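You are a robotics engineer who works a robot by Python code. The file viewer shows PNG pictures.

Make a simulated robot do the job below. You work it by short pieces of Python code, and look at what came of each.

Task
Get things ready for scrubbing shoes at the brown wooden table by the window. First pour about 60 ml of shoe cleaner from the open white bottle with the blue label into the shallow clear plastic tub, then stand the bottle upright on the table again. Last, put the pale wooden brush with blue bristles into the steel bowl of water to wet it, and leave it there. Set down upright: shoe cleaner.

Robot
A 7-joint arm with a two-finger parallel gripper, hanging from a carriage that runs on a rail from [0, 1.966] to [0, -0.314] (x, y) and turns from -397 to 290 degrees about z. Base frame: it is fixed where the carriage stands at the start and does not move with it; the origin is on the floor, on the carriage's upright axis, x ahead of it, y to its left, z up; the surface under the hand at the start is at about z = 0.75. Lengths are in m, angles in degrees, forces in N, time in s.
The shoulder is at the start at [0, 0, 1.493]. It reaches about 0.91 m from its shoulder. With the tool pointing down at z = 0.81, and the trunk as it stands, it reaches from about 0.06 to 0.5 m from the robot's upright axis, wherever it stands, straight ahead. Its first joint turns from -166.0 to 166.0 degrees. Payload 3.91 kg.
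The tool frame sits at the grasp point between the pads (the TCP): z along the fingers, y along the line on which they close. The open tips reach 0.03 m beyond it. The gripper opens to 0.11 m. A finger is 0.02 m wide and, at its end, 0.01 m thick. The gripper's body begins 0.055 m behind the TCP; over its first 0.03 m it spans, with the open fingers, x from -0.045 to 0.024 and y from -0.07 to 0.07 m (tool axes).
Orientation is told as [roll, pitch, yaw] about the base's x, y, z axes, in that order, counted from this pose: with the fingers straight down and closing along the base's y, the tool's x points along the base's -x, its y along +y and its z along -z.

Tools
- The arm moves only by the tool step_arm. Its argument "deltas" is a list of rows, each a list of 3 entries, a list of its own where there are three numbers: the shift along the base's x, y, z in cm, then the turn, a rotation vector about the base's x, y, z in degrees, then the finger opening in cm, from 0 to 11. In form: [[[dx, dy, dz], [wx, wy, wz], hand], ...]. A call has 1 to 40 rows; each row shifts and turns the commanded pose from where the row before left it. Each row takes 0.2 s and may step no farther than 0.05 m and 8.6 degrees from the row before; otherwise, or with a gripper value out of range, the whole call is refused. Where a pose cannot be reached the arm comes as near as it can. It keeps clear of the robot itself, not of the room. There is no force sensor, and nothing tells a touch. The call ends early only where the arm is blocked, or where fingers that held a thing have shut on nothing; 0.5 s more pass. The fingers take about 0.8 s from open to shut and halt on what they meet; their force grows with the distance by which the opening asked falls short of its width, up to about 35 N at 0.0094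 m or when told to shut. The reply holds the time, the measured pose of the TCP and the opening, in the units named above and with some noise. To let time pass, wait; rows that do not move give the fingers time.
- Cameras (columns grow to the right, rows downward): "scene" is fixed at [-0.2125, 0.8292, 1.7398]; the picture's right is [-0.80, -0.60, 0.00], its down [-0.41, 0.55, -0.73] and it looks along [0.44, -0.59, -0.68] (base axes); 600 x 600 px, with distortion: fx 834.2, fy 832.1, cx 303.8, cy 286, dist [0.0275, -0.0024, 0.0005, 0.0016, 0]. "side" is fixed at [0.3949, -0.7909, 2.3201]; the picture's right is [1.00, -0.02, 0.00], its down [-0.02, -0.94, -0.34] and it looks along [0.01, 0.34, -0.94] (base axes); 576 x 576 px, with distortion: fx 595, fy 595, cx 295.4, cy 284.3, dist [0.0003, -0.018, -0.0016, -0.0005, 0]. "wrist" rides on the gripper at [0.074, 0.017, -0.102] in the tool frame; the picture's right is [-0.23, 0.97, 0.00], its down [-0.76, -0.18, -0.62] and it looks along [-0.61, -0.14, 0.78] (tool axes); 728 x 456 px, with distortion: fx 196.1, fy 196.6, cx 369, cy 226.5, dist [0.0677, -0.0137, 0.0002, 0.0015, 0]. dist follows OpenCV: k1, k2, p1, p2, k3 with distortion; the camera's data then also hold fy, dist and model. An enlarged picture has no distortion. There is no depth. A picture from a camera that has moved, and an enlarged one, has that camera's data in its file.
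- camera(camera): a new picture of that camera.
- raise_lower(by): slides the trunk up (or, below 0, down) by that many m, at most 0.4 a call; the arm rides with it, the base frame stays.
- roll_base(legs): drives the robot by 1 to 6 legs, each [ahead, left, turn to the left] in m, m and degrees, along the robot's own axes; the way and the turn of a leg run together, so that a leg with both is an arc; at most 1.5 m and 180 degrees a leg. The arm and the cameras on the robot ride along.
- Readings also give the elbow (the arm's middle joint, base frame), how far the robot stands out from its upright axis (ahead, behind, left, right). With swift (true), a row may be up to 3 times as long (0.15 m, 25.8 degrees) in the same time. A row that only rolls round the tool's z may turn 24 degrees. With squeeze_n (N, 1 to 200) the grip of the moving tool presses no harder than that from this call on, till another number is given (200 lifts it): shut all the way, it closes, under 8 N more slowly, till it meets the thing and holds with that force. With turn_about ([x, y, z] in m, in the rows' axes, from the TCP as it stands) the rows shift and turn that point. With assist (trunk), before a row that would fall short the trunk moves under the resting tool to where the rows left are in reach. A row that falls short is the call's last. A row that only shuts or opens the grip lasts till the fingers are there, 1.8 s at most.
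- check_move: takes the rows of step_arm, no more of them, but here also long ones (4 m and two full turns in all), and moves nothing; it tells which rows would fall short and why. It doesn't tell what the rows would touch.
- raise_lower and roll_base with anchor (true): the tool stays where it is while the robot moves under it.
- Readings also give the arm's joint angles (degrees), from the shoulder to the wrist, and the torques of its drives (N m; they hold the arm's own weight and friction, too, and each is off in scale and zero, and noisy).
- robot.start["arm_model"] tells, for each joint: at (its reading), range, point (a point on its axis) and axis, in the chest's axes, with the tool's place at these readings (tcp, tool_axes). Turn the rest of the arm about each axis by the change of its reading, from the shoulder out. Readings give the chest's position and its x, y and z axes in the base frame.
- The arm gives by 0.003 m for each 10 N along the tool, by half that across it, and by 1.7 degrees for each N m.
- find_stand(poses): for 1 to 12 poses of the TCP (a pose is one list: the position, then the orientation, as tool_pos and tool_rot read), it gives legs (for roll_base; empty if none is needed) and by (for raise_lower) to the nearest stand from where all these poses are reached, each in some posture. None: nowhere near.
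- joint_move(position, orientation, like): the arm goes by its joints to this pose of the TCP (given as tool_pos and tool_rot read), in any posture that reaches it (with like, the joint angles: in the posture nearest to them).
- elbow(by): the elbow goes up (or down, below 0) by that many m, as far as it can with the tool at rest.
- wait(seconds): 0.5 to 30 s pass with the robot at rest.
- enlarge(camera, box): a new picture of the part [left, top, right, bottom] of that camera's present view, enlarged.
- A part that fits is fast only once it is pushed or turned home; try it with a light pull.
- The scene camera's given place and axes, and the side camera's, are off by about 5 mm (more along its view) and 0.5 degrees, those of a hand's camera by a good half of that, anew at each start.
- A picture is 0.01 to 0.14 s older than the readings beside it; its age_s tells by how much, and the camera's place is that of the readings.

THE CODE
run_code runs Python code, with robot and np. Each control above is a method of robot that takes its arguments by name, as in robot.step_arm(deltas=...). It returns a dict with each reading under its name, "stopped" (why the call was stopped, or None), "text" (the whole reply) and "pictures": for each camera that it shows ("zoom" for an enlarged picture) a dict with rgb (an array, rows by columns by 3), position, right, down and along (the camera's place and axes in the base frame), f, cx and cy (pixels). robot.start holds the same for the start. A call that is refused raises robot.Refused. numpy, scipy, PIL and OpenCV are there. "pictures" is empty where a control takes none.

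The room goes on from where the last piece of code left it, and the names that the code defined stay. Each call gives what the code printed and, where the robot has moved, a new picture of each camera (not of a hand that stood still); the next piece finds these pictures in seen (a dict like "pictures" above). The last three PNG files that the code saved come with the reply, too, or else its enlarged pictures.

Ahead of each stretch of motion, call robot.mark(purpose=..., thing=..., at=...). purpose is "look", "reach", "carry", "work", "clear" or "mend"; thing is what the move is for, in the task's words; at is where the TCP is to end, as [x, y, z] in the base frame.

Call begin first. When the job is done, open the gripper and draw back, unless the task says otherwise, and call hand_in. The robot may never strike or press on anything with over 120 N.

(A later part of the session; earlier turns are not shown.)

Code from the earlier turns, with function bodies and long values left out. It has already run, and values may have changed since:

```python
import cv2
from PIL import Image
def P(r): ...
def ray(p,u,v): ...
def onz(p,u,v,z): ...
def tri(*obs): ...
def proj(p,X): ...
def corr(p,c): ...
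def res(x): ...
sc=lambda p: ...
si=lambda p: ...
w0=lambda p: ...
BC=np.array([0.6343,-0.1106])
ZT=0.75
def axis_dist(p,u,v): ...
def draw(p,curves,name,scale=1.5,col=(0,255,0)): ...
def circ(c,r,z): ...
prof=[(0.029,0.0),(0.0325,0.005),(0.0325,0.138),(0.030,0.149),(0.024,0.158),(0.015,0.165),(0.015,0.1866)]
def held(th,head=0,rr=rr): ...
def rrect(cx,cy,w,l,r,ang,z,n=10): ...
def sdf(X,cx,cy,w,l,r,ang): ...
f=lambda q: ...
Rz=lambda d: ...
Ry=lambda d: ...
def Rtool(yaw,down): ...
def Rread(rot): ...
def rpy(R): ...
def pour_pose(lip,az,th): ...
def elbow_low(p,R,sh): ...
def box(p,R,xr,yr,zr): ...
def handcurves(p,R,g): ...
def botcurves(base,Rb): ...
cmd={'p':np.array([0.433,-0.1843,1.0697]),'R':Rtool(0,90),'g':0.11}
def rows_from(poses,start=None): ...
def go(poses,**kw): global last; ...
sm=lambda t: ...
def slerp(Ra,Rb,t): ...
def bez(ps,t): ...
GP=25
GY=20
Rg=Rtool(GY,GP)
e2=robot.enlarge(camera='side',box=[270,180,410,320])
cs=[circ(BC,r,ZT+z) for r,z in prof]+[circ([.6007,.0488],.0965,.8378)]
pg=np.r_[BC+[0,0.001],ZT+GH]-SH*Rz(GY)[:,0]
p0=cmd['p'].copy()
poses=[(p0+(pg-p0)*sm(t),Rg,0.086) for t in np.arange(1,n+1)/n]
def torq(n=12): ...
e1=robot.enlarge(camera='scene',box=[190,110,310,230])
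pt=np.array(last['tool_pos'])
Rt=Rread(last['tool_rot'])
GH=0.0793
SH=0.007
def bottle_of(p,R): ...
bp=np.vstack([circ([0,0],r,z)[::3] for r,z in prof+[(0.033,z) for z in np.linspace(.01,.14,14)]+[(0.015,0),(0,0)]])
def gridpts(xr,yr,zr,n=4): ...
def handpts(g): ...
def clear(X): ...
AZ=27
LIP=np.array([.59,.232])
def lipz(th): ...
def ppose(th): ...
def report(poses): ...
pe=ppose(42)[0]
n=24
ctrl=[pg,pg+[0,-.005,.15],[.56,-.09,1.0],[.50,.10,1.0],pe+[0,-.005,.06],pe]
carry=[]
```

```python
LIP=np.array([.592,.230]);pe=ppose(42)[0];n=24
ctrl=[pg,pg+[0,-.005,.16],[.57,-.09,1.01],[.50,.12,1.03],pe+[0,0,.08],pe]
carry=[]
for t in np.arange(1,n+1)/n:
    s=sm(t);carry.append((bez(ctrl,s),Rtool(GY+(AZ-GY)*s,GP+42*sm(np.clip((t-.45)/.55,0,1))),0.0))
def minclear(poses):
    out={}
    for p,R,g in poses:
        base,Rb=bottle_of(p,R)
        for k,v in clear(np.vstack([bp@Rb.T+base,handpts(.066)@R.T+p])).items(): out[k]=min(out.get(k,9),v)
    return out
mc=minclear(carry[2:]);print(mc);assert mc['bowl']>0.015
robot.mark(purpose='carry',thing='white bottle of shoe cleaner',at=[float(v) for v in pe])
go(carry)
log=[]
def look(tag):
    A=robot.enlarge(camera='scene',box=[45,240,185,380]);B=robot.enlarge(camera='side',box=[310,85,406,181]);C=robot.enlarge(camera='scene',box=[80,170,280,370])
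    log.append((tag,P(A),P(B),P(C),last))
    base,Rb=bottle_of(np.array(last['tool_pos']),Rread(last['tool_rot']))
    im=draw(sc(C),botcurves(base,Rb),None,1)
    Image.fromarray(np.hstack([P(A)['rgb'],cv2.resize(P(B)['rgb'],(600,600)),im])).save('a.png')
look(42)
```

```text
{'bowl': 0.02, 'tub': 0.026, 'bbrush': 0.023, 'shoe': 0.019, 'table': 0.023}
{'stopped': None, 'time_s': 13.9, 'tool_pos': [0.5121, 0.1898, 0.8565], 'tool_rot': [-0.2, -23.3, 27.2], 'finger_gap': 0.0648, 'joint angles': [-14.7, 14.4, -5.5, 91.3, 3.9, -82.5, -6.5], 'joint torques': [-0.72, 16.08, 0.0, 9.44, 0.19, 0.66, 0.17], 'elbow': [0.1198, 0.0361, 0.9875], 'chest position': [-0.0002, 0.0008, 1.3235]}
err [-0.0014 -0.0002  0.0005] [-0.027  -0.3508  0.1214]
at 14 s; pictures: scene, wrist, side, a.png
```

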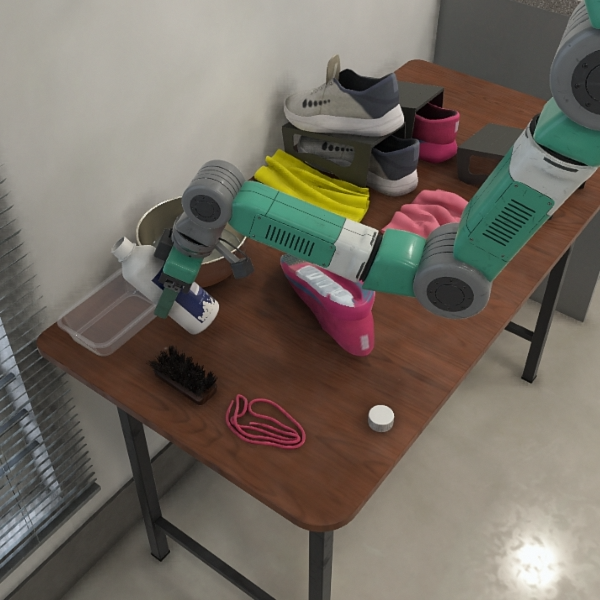

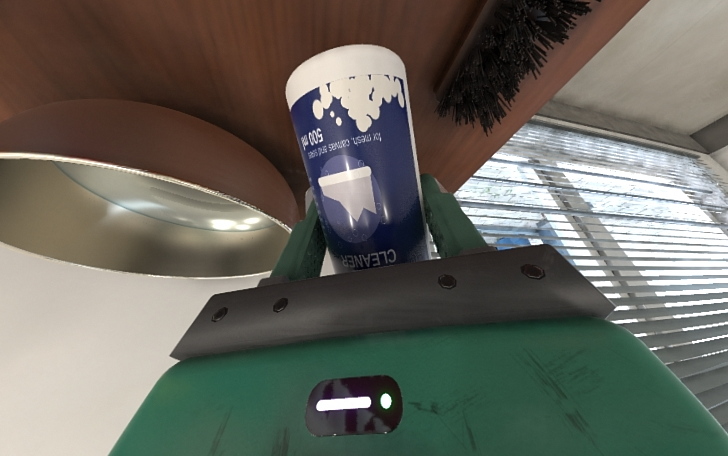

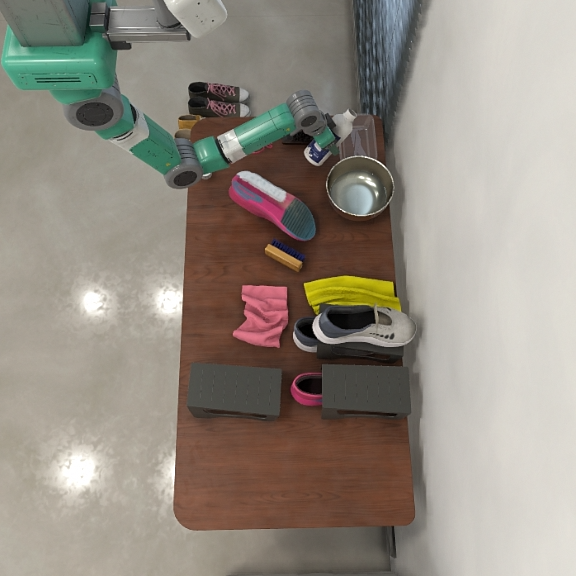

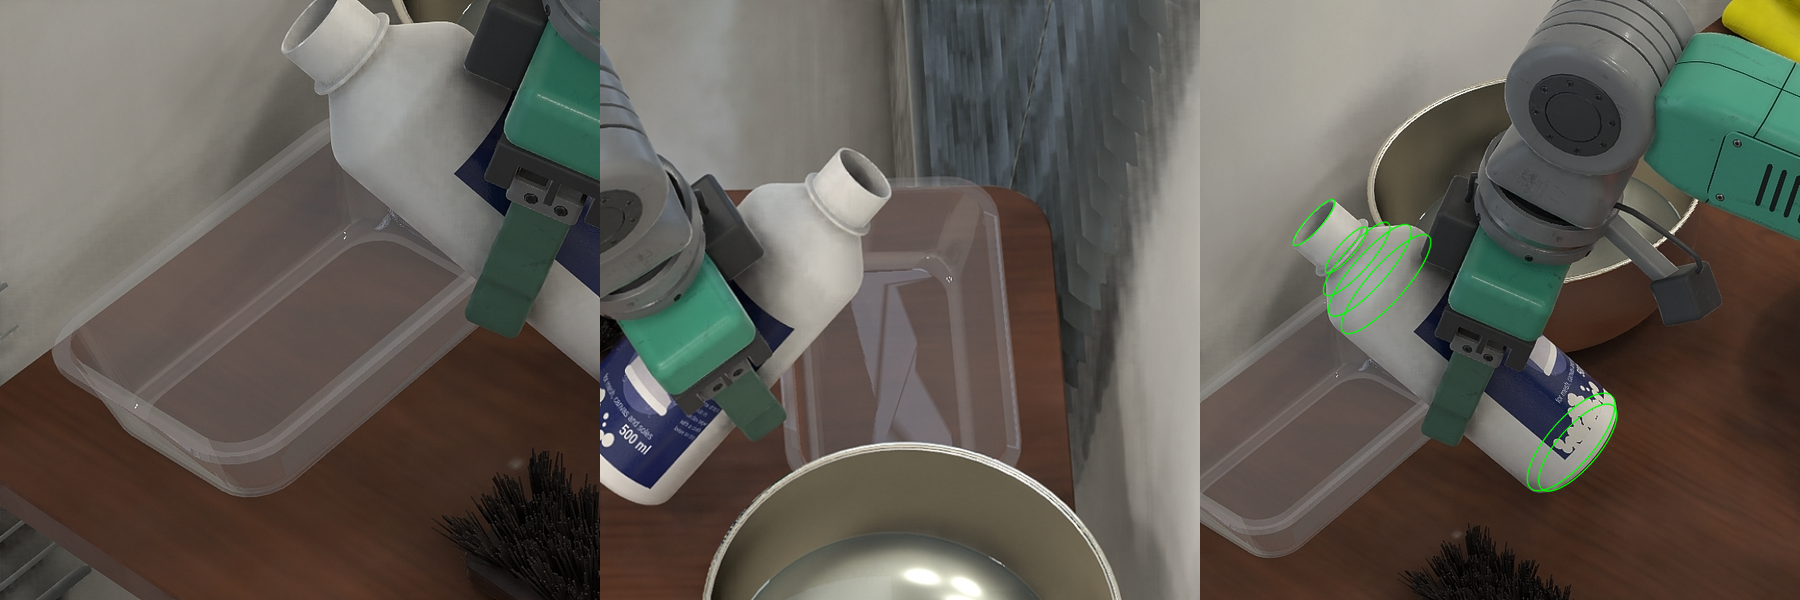

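```python
TH=42
def tilt(to,n,hold=0):
    global TH
    ps=[ppose(TH+(to-TH)*sm(t)) for t in np.arange(1,n+1)/n];ps+=[ps[-1]]*hold
    go(ps);TH=to
    print('measured tilt',last['tool_rot'][1]+90-GP)
robot.mark(purpose='work',thing='pour shoe cleaner into the clear plastic tub',at=[float(v) for v in ppose(82)[0]])
tilt(71,12);look(71)
```

```text
{'stopped': None, 'time_s': 16.6, 'tool_pos': [0.4957, 0.1802, 0.8354], 'tool_rot': [0.0, 6.0, 27.2], 'finger_gap': 0.0648, 'joint angles': [-16.2, 28.3, -6.5, 69.9, 2.6, -103.9, -4.8], 'joint torques': [-0.2, 19.14, 0.53, 8.62, 0.25, -0.13, 0.19], 'elbow': [0.1905, 0.0581, 1.0265], 'chest position': [-0.0001, 0.0006, 1.3235]}
err [ 0.0005 -0.0005  0.0013] [-0.   0.   0.2]
measured tilt 71.0
at 17 s; pictures: scene, wrist, side, a.png
```

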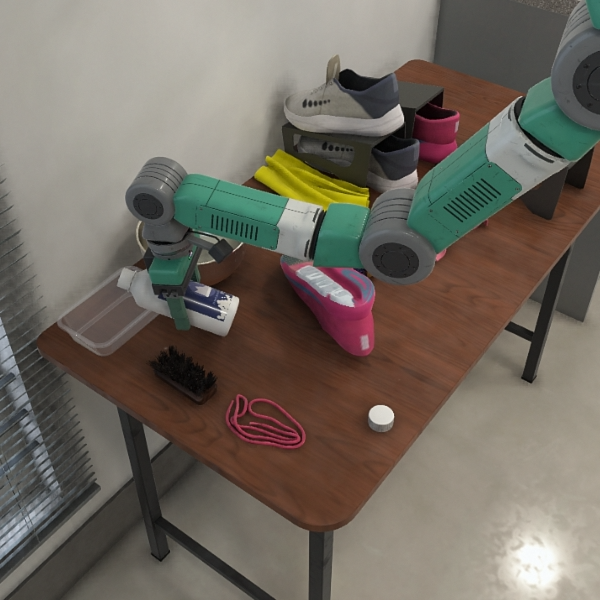

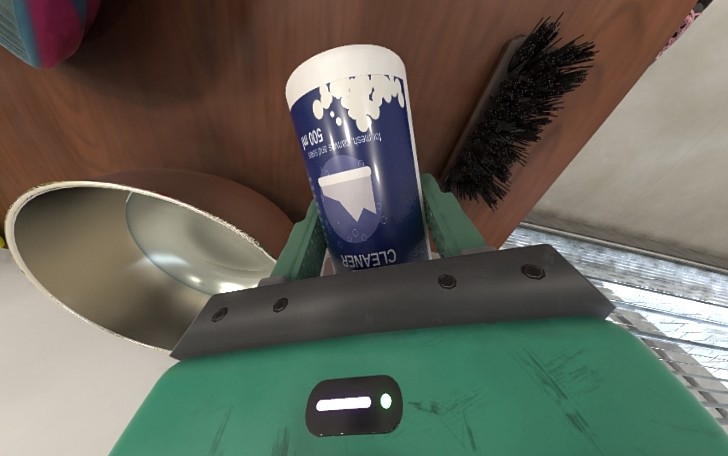

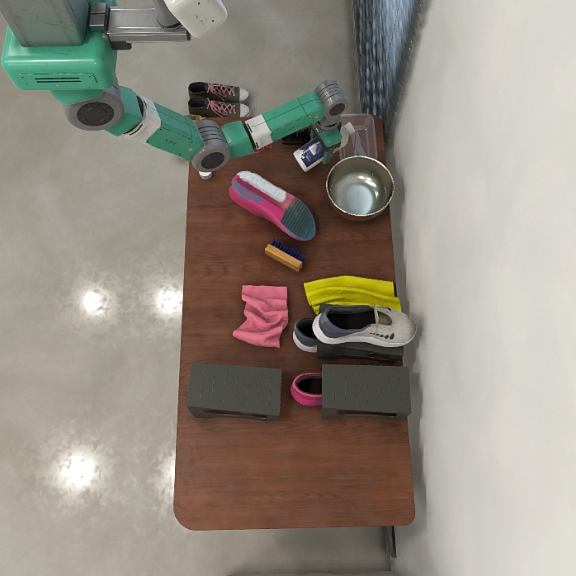

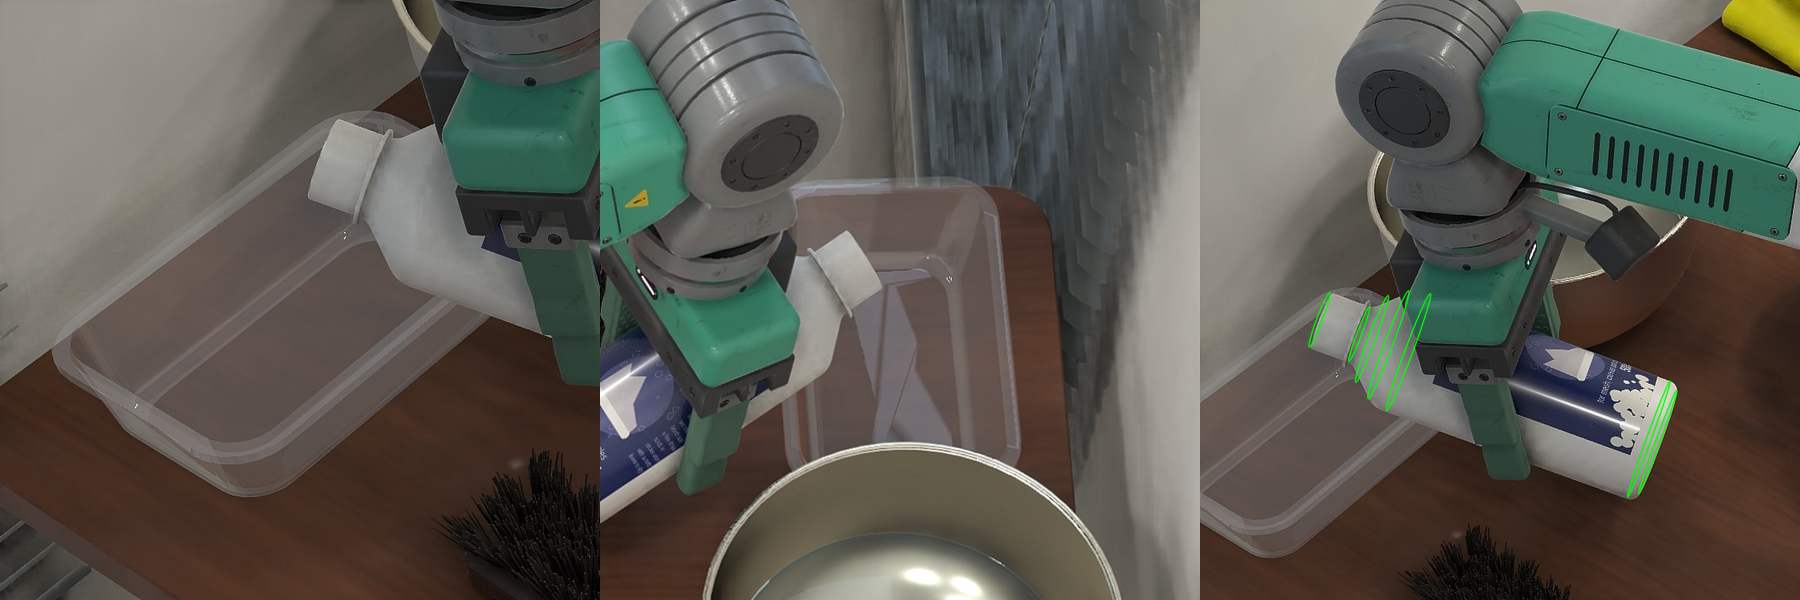

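```python
mask=np.zeros((600,600),np.uint8);cv2.fillPoly(mask,[np.array([(110,400),(250,230),(300,215),(305,265),(370,300),(400,335),(240,480)])],1);mask=mask>0
def change(A,B):
    A=cv2.GaussianBlur(A.astype(np.float32),(0,0),2);B=cv2.GaussianBlur(B.astype(np.float32),(0,0),2)
    gain=np.median(A[500:590,200:400]/B[500:590,200:400],axis=(0,1))
    d=np.abs(A-B*gain).max(2);return d,float(d[mask].max()),float(d[mask].mean())
def creep(angles):
    for th in angles:
        tilt(th,2);look(th)
        d,mx,mn=change(log[-1][1]['rgb'],log[-2][1]['rgb']);print('==',th,mx,mn)
        Image.fromarray(np.clip(d*15,0,255).astype(np.uint8)).save('b.png')
        if mx>6: break
creep([73,74.7,76])
```

```text
{'stopped': None, 'time_s': 17.4, 'tool_pos': [0.4944, 0.1795, 0.8338], 'tool_rot': [0.0, 8.0, 27.0], 'finger_gap': 0.0648, 'joint angles': [-16.3, 29.6, -6.5, 67.6, 2.7, -105.1, -4.8], 'joint torques': [-0.08, 19.43, 0.25, 9.04, 0.18, -0.03, 0.15], 'elbow': [0.1964, 0.0637, 1.035], 'chest position': [-0.0003, 0.0007, 1.3235]}
err [-0.0004 -0.001  -0.0005] [-0.  0.  0.]
measured tilt 73.0
== 73 1.2651214599609375 0.397504597902298
{'stopped': None, 'time_s': 18.1, 'tool_pos': [0.4948, 0.1798, 0.8339], 'tool_rot': [-0.1, 9.7, 27.1], 'finger_gap': 0.0648, 'joint angles': [-16.5, 30.7, -6.7, 65.8, 2.5, -105.8, -4.6], 'joint torques': [-0.58, 20.21, 0.42, 8.81, 0.09, -0.23, 0.18], 'elbow': [0.2032, 0.065, 1.0373], 'chest position': [-0.0002, 0.0007, 1.3235]}
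err [ 0.0002 -0.0006 -0.0005] [-0.0878 -0.0448  0.1168]
measured tilt 74.7
== 74.7 1.3154754638671875 0.473710298538208
{'stopped': None, 'time_s': 19.0, 'tool_pos': [0.4927, 0.1799, 0.8357], 'tool_rot': [0.3, 10.8, 27.1], 'finger_gap': 0.0648, 'joint angles': [-16.5, 31.4, -6.6, 64.7, 2.8, -106.7, -4.7], 'joint torques': [-0.2, 19.88, 0.49, 8.93, 0.11, -0.13, 0.15], 'elbow': [0.2091, 0.0662, 1.0396], 'chest position': [-0.0003, 0.0006, 1.3235]}
err [-0.0018 -0.0004  0.0005] [ 0.3533 -0.0442  0.0433]
measured tilt 75.8
== 76 1.4108047485351562 0.38237202167510986
at 19 s; pictures: scene, wrist, side, a.png, b.png
```

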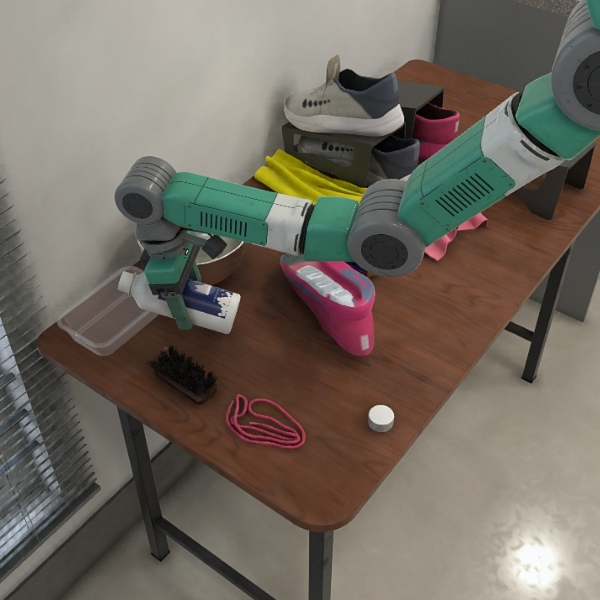

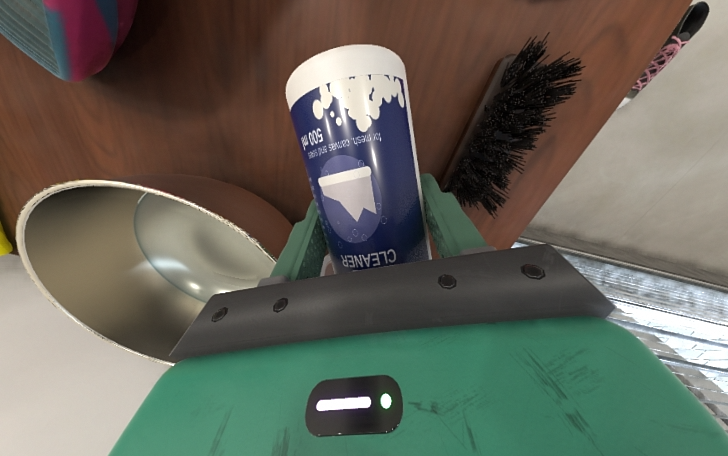

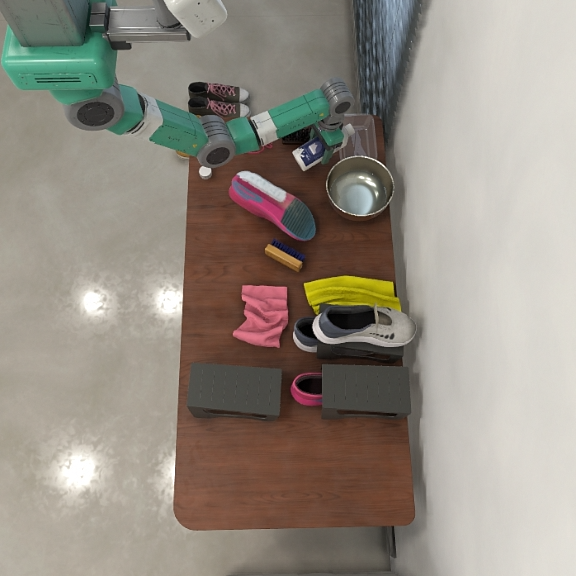

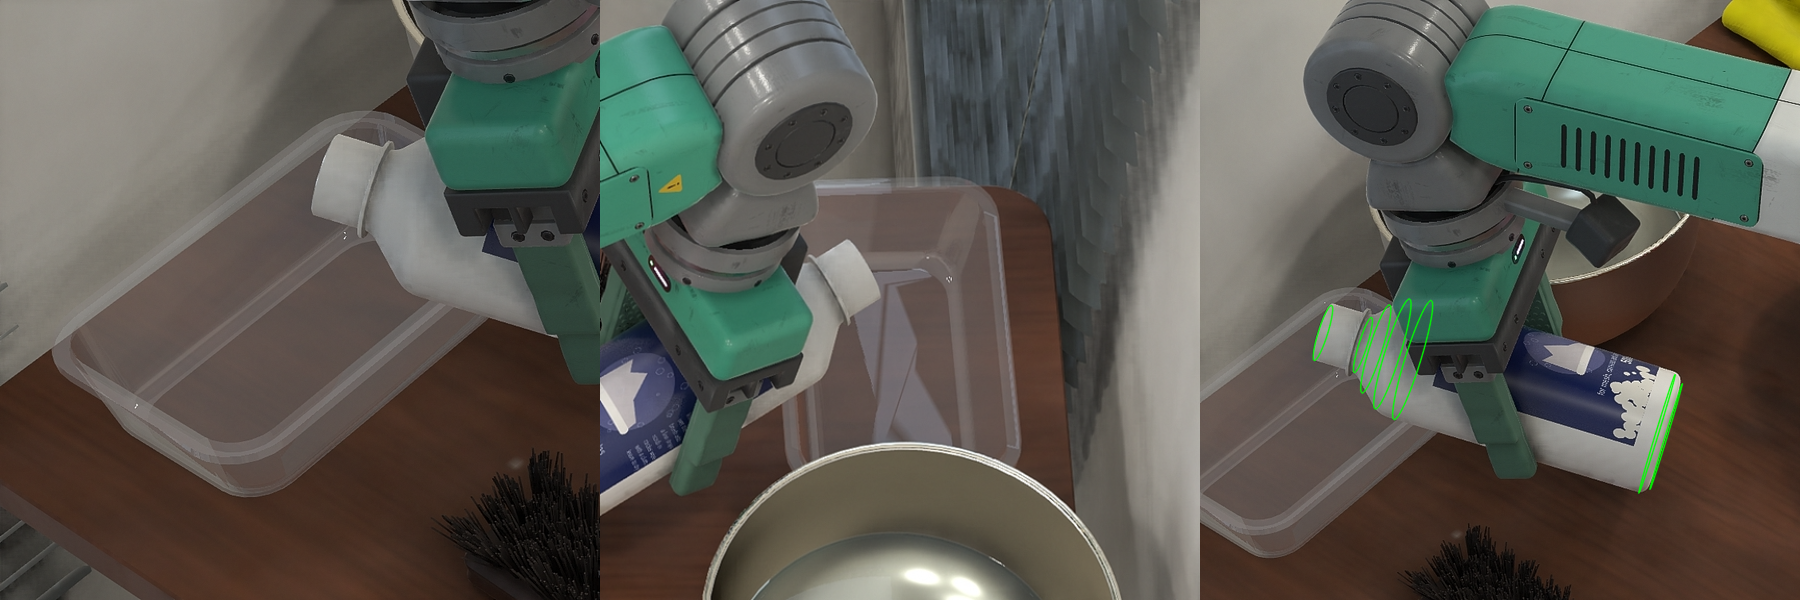

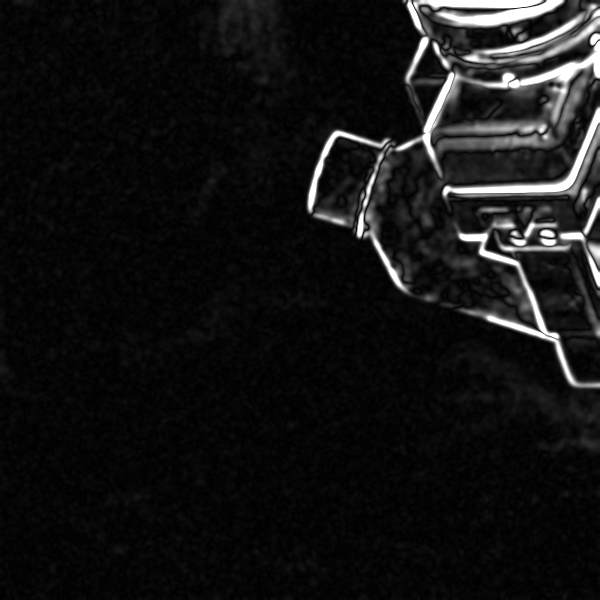

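```python
mask=np.zeros((600,600),np.uint8);cv2.fillPoly(mask,[np.array([(110,400),(250,230),(295,225),(305,270),(365,305),(400,335),(240,480)])],1);mask=mask>0
creep([77,78,79,80])
```

```text
{'stopped': None, 'time_s': 20.8, 'tool_pos': [0.4932, 0.1803, 0.8361], 'tool_rot': [0.0, 12.0, 27.1], 'finger_gap': 0.0648, 'joint angles': [-16.7, 32.2, -6.7, 63.3, 2.6, -107.2, -4.6], 'joint torques': [-0.44, 20.5, 0.87, 8.73, 0.17, -0.31, 0.22], 'elbow': [0.2129, 0.0653, 1.0418], 'chest position': [-0.0001, 0.0007, 1.3235]}
err [-0.0012  0.      0.0002] [-0.   0.   0.1]
measured tilt 77.0
== 77 1.478912353515625 0.41084739565849304
{'stopped': None, 'time_s': 22.0, 'tool_pos': [0.4942, 0.18, 0.8383], 'tool_rot': [-0.1, 13.0, 27.0], 'finger_gap': 0.0648, 'joint angles': [-16.8, 33.0, -6.8, 62.1, 2.5, -107.8, -4.5], 'joint torques': [-0.69, 20.66, 0.47, 8.49, 0.16, -0.31, 0.17], 'elbow': [0.2143, 0.0679, 1.0438], 'chest position': [-0.0001, 0.0007, 1.3235]}
err [-0.0002 -0.0003  0.0017] [-0.0868 -0.0442  0.0225]
measured tilt 78.0
== 78 1.253143310546875 0.42465949058532715
{'stopped': None, 'time_s': 23.5, 'tool_pos': [0.493, 0.1812, 0.8382], 'tool_rot': [-0.2, 14.2, 27.0], 'finger_gap': 0.0648, 'joint angles': [-17.0, 34.1, -6.8, 60.3, 2.5, -108.3, -4.4], 'joint torques': [-0.51, 20.71, 0.17, 8.35, 0.14, -0.3, 0.19], 'elbow': [0.2184, 0.0712, 1.05], 'chest position': [-0.0001, 0.0008, 1.3235]}
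err [-0.0014  0.0009  0.0009] [-0.2636  0.0901  0.0487]
measured tilt 79.2
== 79 1.833953857421875 0.442676305770874
{'stopped': None, 'time_s': 25.1, 'tool_pos': [0.4939, 0.1788, 0.8393], 'tool_rot': [-0.1, 14.9, 27.1], 'finger_gap': 0.0648, 'joint angles': [-17.0, 34.5, -6.8, 59.7, 2.6, -108.7, -4.5], 'joint torques': [-0.44, 20.78, 0.29, 8.41, 0.12, -0.29, 0.21], 'elbow': [0.2223, 0.0713, 1.0534], 'chest position': [-0.0003, 0.0007, 1.3235]}
err [-0.0005 -0.0015  0.0013] [-0.0406 -0.133   0.1258]
measured tilt 79.9
== 80 1.5631179809570312 0.4238539934158325
at 25 s; pictures: scene, wrist, side, a.png, b.png
```

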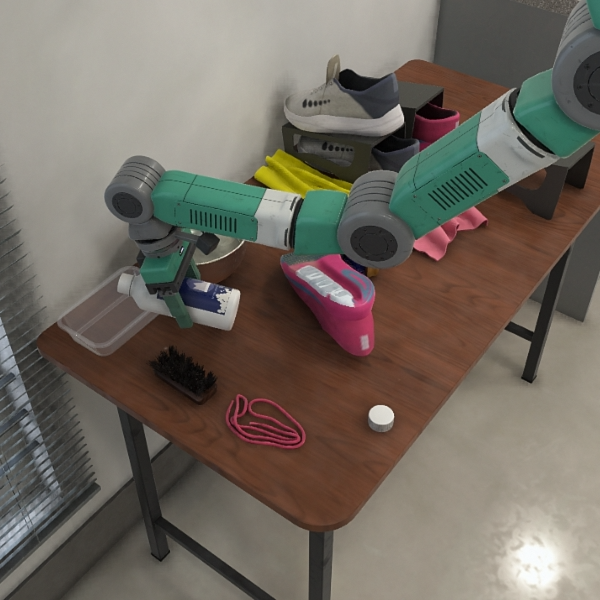

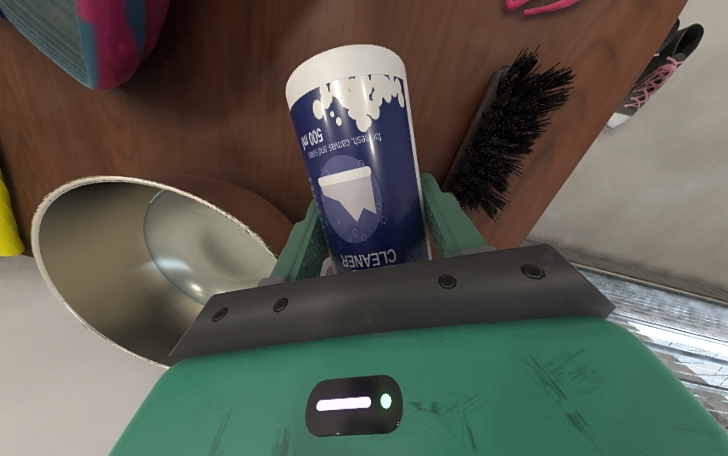

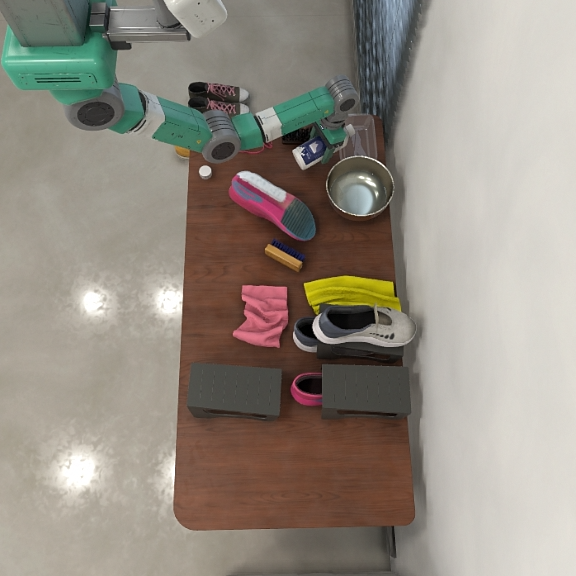

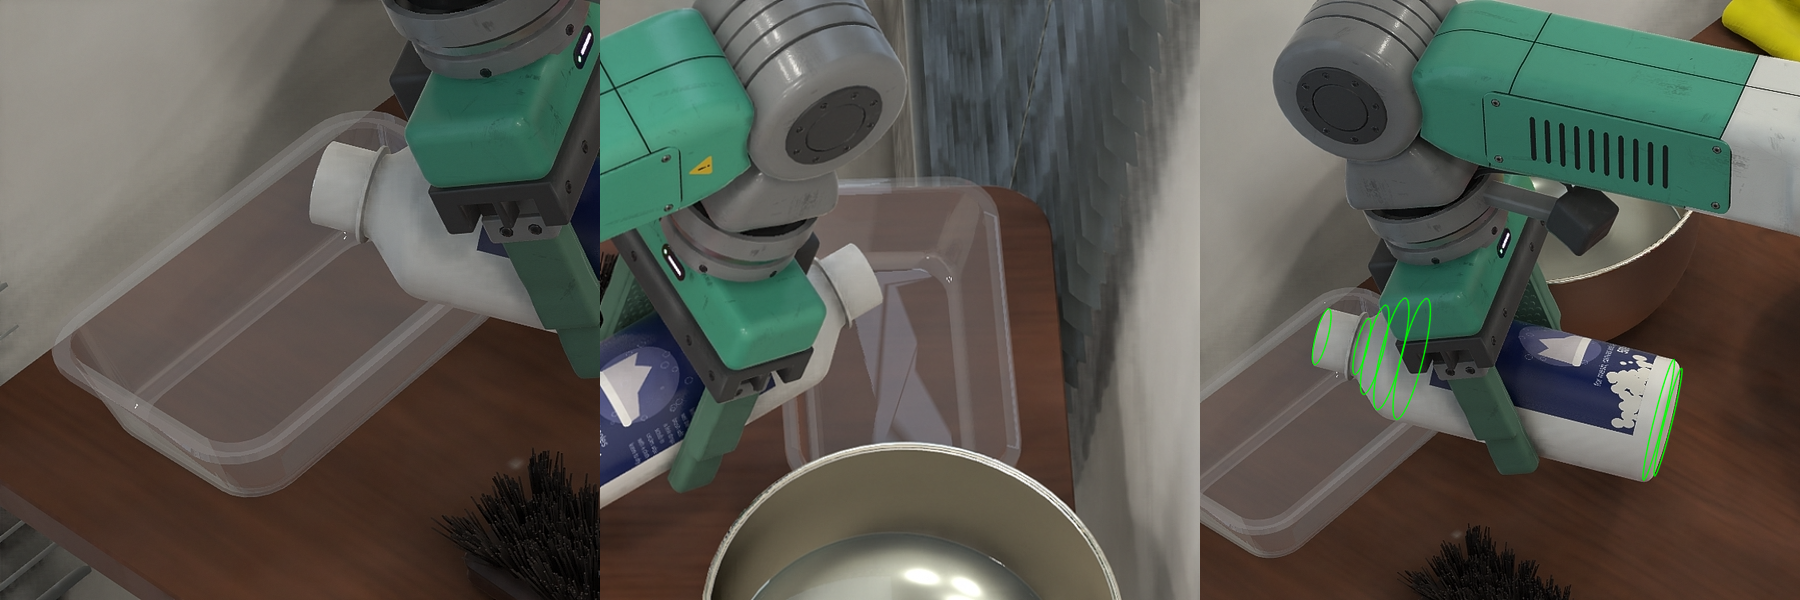

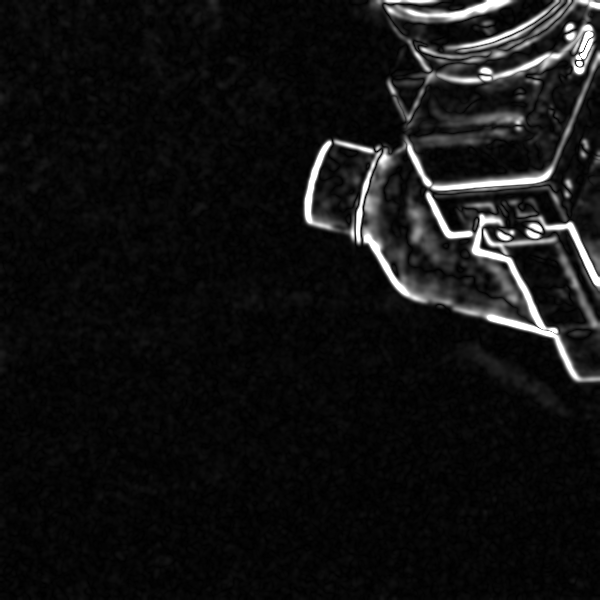

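```python
creep([81,82,83,84])
```

```text
{'stopped': None, 'time_s': 26.2, 'tool_pos': [0.4937, 0.1795, 0.841], 'tool_rot': [0.2, 16.0, 27.1], 'finger_gap': 0.0648, 'joint angles': [-17.1, 35.4, -6.7, 58.1, 2.8, -109.3, -4.5], 'joint torques': [-0.45, 21.26, 0.81, 8.32, 0.21, -0.37, 0.13], 'elbow': [0.2251, 0.0748, 1.0547], 'chest position': [-0.0001, 0.0007, 1.3235]}
err [-0.0008 -0.0008  0.0021] [0.1712 0.0874 0.0449]
measured tilt 81.0
== 81 1.3484115600585938 0.38808831572532654
{'stopped': None, 'time_s': 27.7, 'tool_pos': [0.4946, 0.1794, 0.8409], 'tool_rot': [0.0, 17.0, 27.1], 'finger_gap': 0.0648, 'joint angles': [-17.2, 36.0, -6.8, 57.0, 2.7, -109.8, -4.4], 'joint torques': [-0.51, 20.67, 0.46, 8.81, 0.19, -0.42, 0.18], 'elbow': [0.2286, 0.0754, 1.0569], 'chest position': [-0.0002, 0.0007, 1.3235]}
err [ 0.    -0.001  0.001] [-0.  -0.   0.1]
measured tilt 82.0
== 82 1.1678466796875 0.3987831771373749
{'stopped': None, 'time_s': 29.1, 'tool_pos': [0.4942, 0.181, 0.8429], 'tool_rot': [-0.1, 17.9, 27.1], 'finger_gap': 0.0648, 'joint angles': [-17.3, 36.9, -6.8, 55.5, 2.7, -110.1, -4.4], 'joint torques': [-0.32, 21.13, 0.38, 8.36, 0.15, -0.42, 0.17], 'elbow': [0.2297, 0.0759, 1.0623], 'chest position': [-0.0003, 0.0006, 1.3235]}
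err [-0.0005  0.0006  0.0021] [-0.0392 -0.1323  0.1308]
measured tilt 82.9
== 83 1.454833984375 0.37374311685562134
{'stopped': None, 'time_s': 30.5, 'tool_pos': [0.4939, 0.1807, 0.8435], 'tool_rot': [-0.2, 19.0, 27.1], 'finger_gap': 0.0648, 'joint angles': [-17.5, 38.0, -6.9, 53.7, 2.7, -110.5, -4.3], 'joint torques': [-0.31, 20.64, 0.34, 8.59, 0.08, -0.32, 0.15], 'elbow': [0.2353, 0.0787, 1.066], 'chest position': [-0.0002, 0.0007, 1.3235]}
err [-0.001   0.0002  0.0018] [-0.1684 -0.086   0.1651]
measured tilt 84.0
== 84 1.330474853515625 0.430595725774765
at 31 s; pictures: scene, wrist, side, a.png, b.png
```

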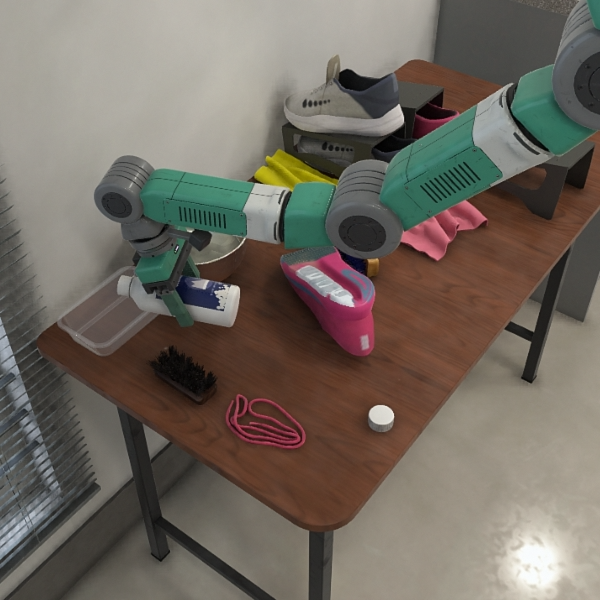

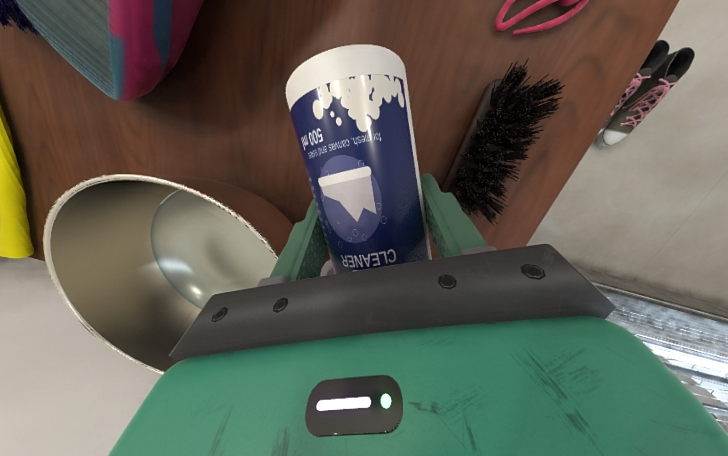

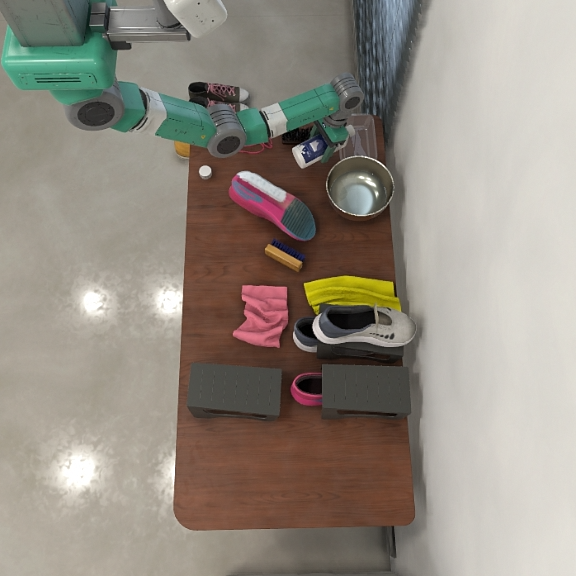

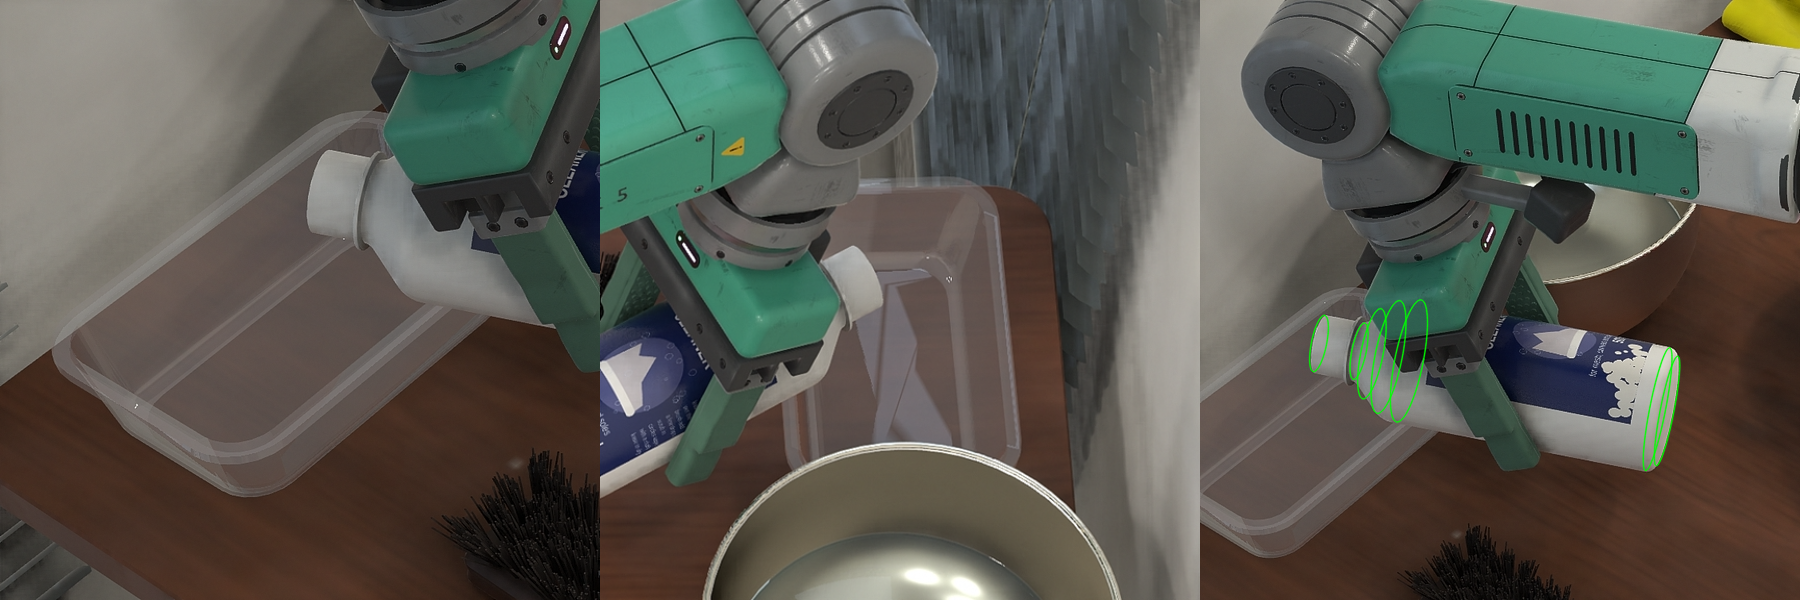

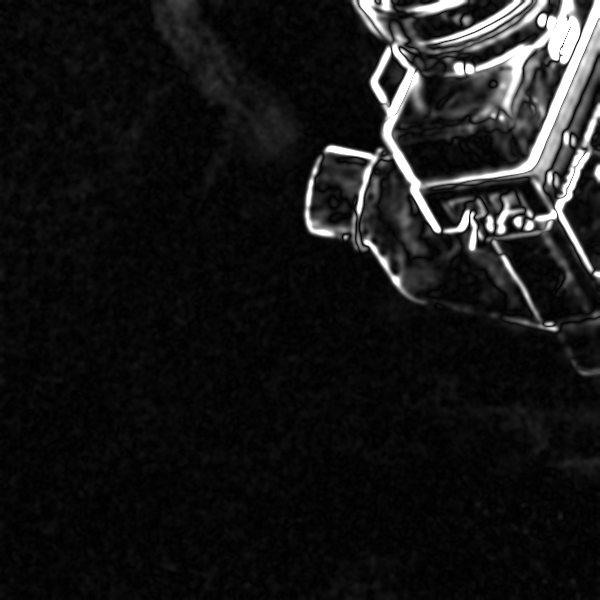

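```python
print(change(log[-1][1]['rgb'],log[1][1]['rgb'])[1:])
creep([85,86,87])
```

```text
(4.2512969970703125, 1.4507288932800293)
{'stopped': None, 'time_s': 32.0, 'tool_pos': [0.4936, 0.1802, 0.8439], 'tool_rot': [0.1, 20.1, 27.2], 'finger_gap': 0.0648, 'joint angles': [-17.5, 38.7, -6.8, 52.3, 2.9, -110.9, -4.5], 'joint torques': [-0.08, 21.96, 0.46, 8.16, 0.09, -0.44, 0.07], 'elbow': [0.2367, 0.0807, 1.0705], 'chest position': [-0.0001, 0.0006, 1.3235]}
err [-0.0015 -0.0004  0.0013] [0.0381 0.1318 0.1657]
measured tilt 85.1
== 85 1.428741455078125 0.39344272017478943
{'stopped': None, 'time_s': 33.5, 'tool_pos': [0.4955, 0.1803, 0.8435], 'tool_rot': [0.0, 21.3, 27.1], 'finger_gap': 0.0648, 'joint angles': [-17.7, 39.9, -6.8, 50.3, 2.8, -111.2, -4.4], 'joint torques': [-0.79, 22.48, 0.36, 8.28, 0.18, -0.48, 0.19], 'elbow': [0.2434, 0.0829, 1.0771], 'chest position': [-0.0001, 0.0007, 1.3235]}
err [ 0.0002 -0.0004 -0.0006] [-0.1364  0.2672  0.1   ]
measured tilt 86.3
== 86 1.3292694091796875 0.3815656006336212
{'stopped': None, 'time_s': 34.9, 'tool_pos': [0.4948, 0.1791, 0.8468], 'tool_rot': [-0.1, 22.1, 27.1], 'finger_gap': 0.0648, 'joint angles': [-17.8, 40.4, -6.9, 49.4, 2.8, -111.5, -4.4], 'joint torques': [-0.73, 21.94, 0.52, 8.36, 0.2, -0.41, 0.23], 'elbow': [0.2427, 0.0822, 1.0774], 'chest position': [-0.0003, 0.0006, 1.3235]}
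err [-0.0007 -0.0017  0.0012] [-0.128   0.0469  0.1375]
measured tilt 87.1
== 87 66.35596466064453 0.9388293027877808
at 35 s; pictures: scene, wrist, side, a.png, b.png
```

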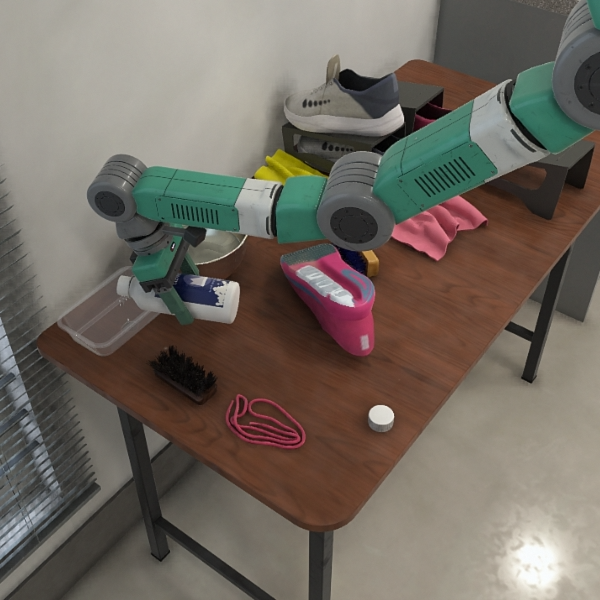

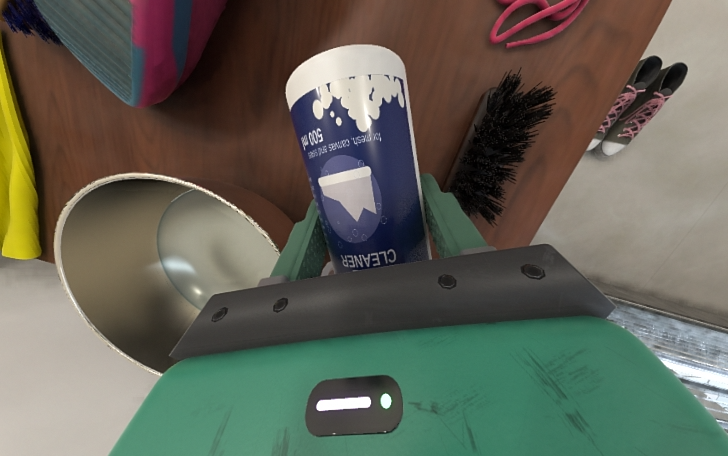

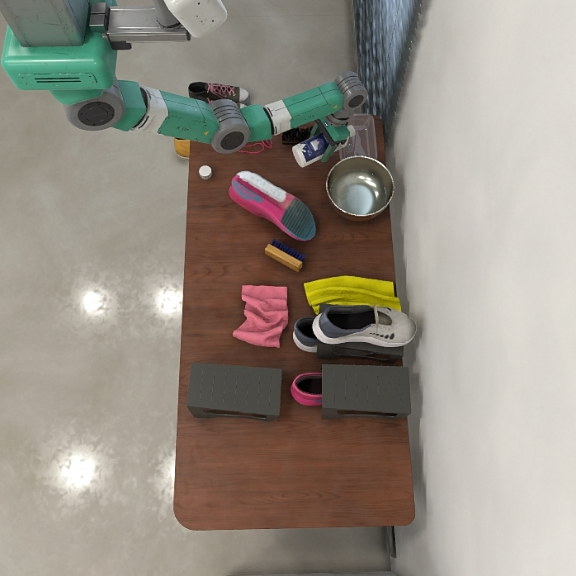

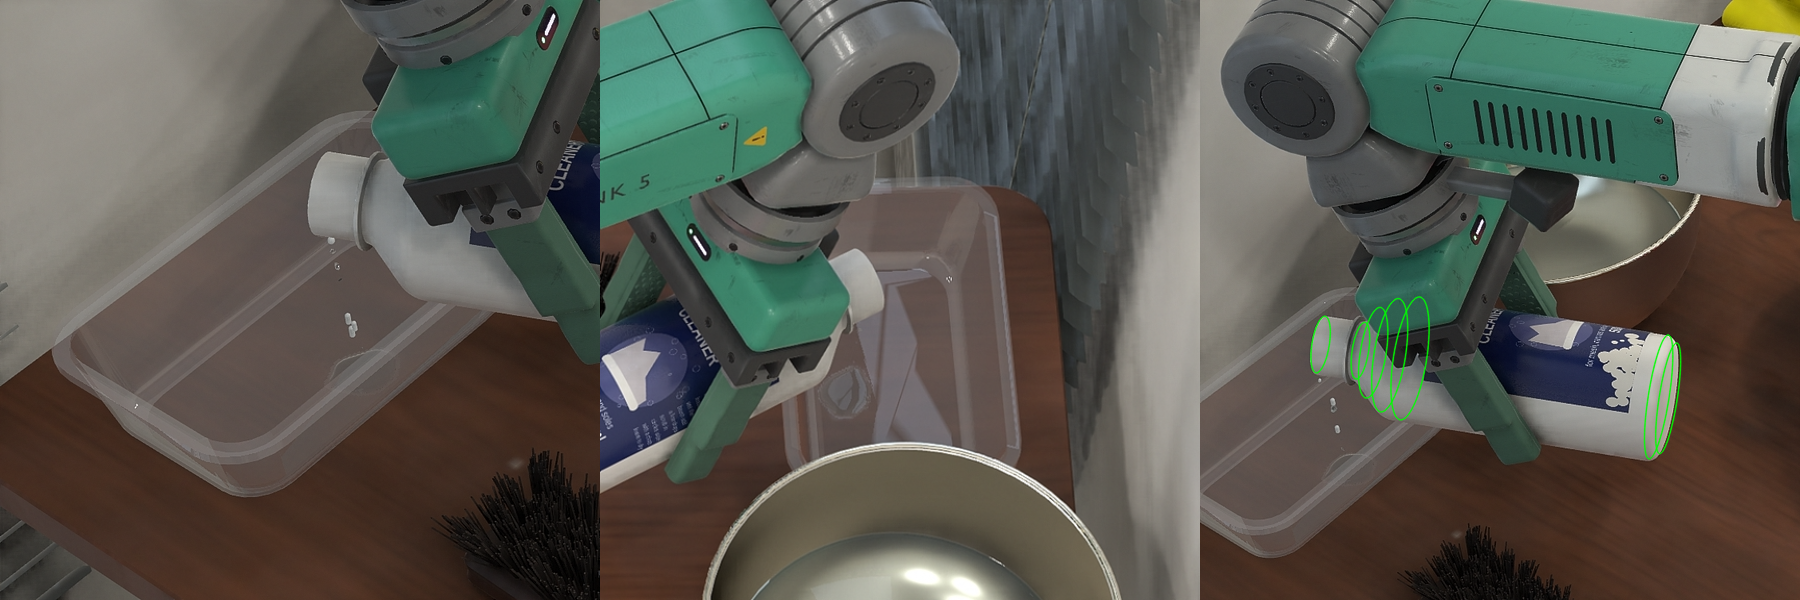

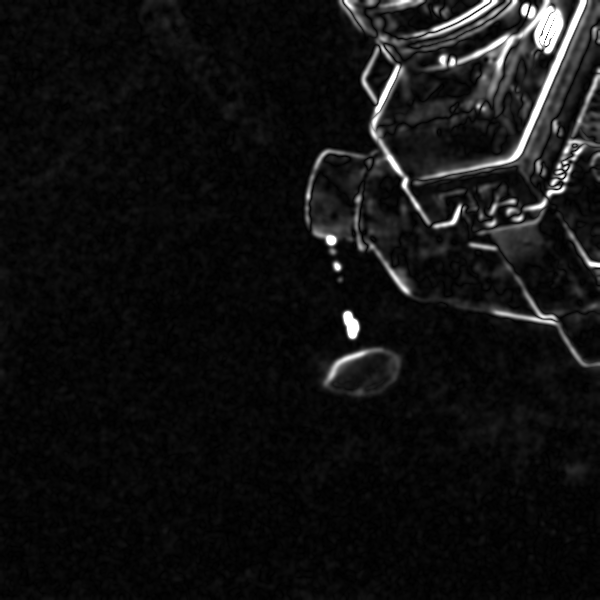

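```python
ref_sc=np.mean([l[1]['rgb'].astype(float) for l in log[-4:-1]],0);ref_si=np.mean([l[2]['rgb'].astype(float) for l in log[-4:-1]],0)
def look2(tag):
    A=robot.enlarge(camera='scene',box=[45,240,185,380]);B=robot.enlarge(camera='side',box=[310,85,406,181])
    log.append((tag,P(A),P(B),None,last))
    d=change(P(A)['rgb'],ref_sc)[0];d2=change(P(B)['rgb'],ref_si)[0]
    g=lambda d:cv2.resize(np.repeat(np.clip(d*12,0,255).astype(np.uint8)[...,None],3,2),(600,600))
    Image.fromarray(np.vstack([np.hstack([P(A)['rgb'],cv2.resize(P(B)['rgb'],(600,600))]),np.hstack([g(d),g(d2)])])).save(f'p_{tag}.png')
last=robot.wait(seconds=0.5);print(last['time_s'],last['tool_rot']);look2('87a')
last=robot.wait(seconds=2.5);print(last['time_s'],last['tool_rot']);look2('87b')
```

```text
38.6 [-0.1, 22.1, 27.1]
Traceback (most recent call last):
  File "code20", line 9, in <module>
    last=robot.wait(seconds=0.5);print(last['time_s'],last['tool_rot']);look2('87a')
                                                                        ~~~~~^^^^^^^
  File "code20", line 6, in look2
    d=change(P(A)['rgb'],ref_sc)[0];d2=change(P(B)['rgb'],ref_si)[0]
                                       ~~~~~~^^^^^^^^^^^^^^^^^^^^
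  File "code16", line 6, in change
    d=np.abs(A-B*gain).max(2);return d,float(d[mask].max()),float(d[mask].mean())
                                             ~^^^^^^
IndexError: boolean index did not match indexed array along axis 0; size of axis is 576 but size of corresponding boolean axis is 600
at 39 s; pictures: scene, wrist, side, 104_zoom.png, 105_zoom.png
```

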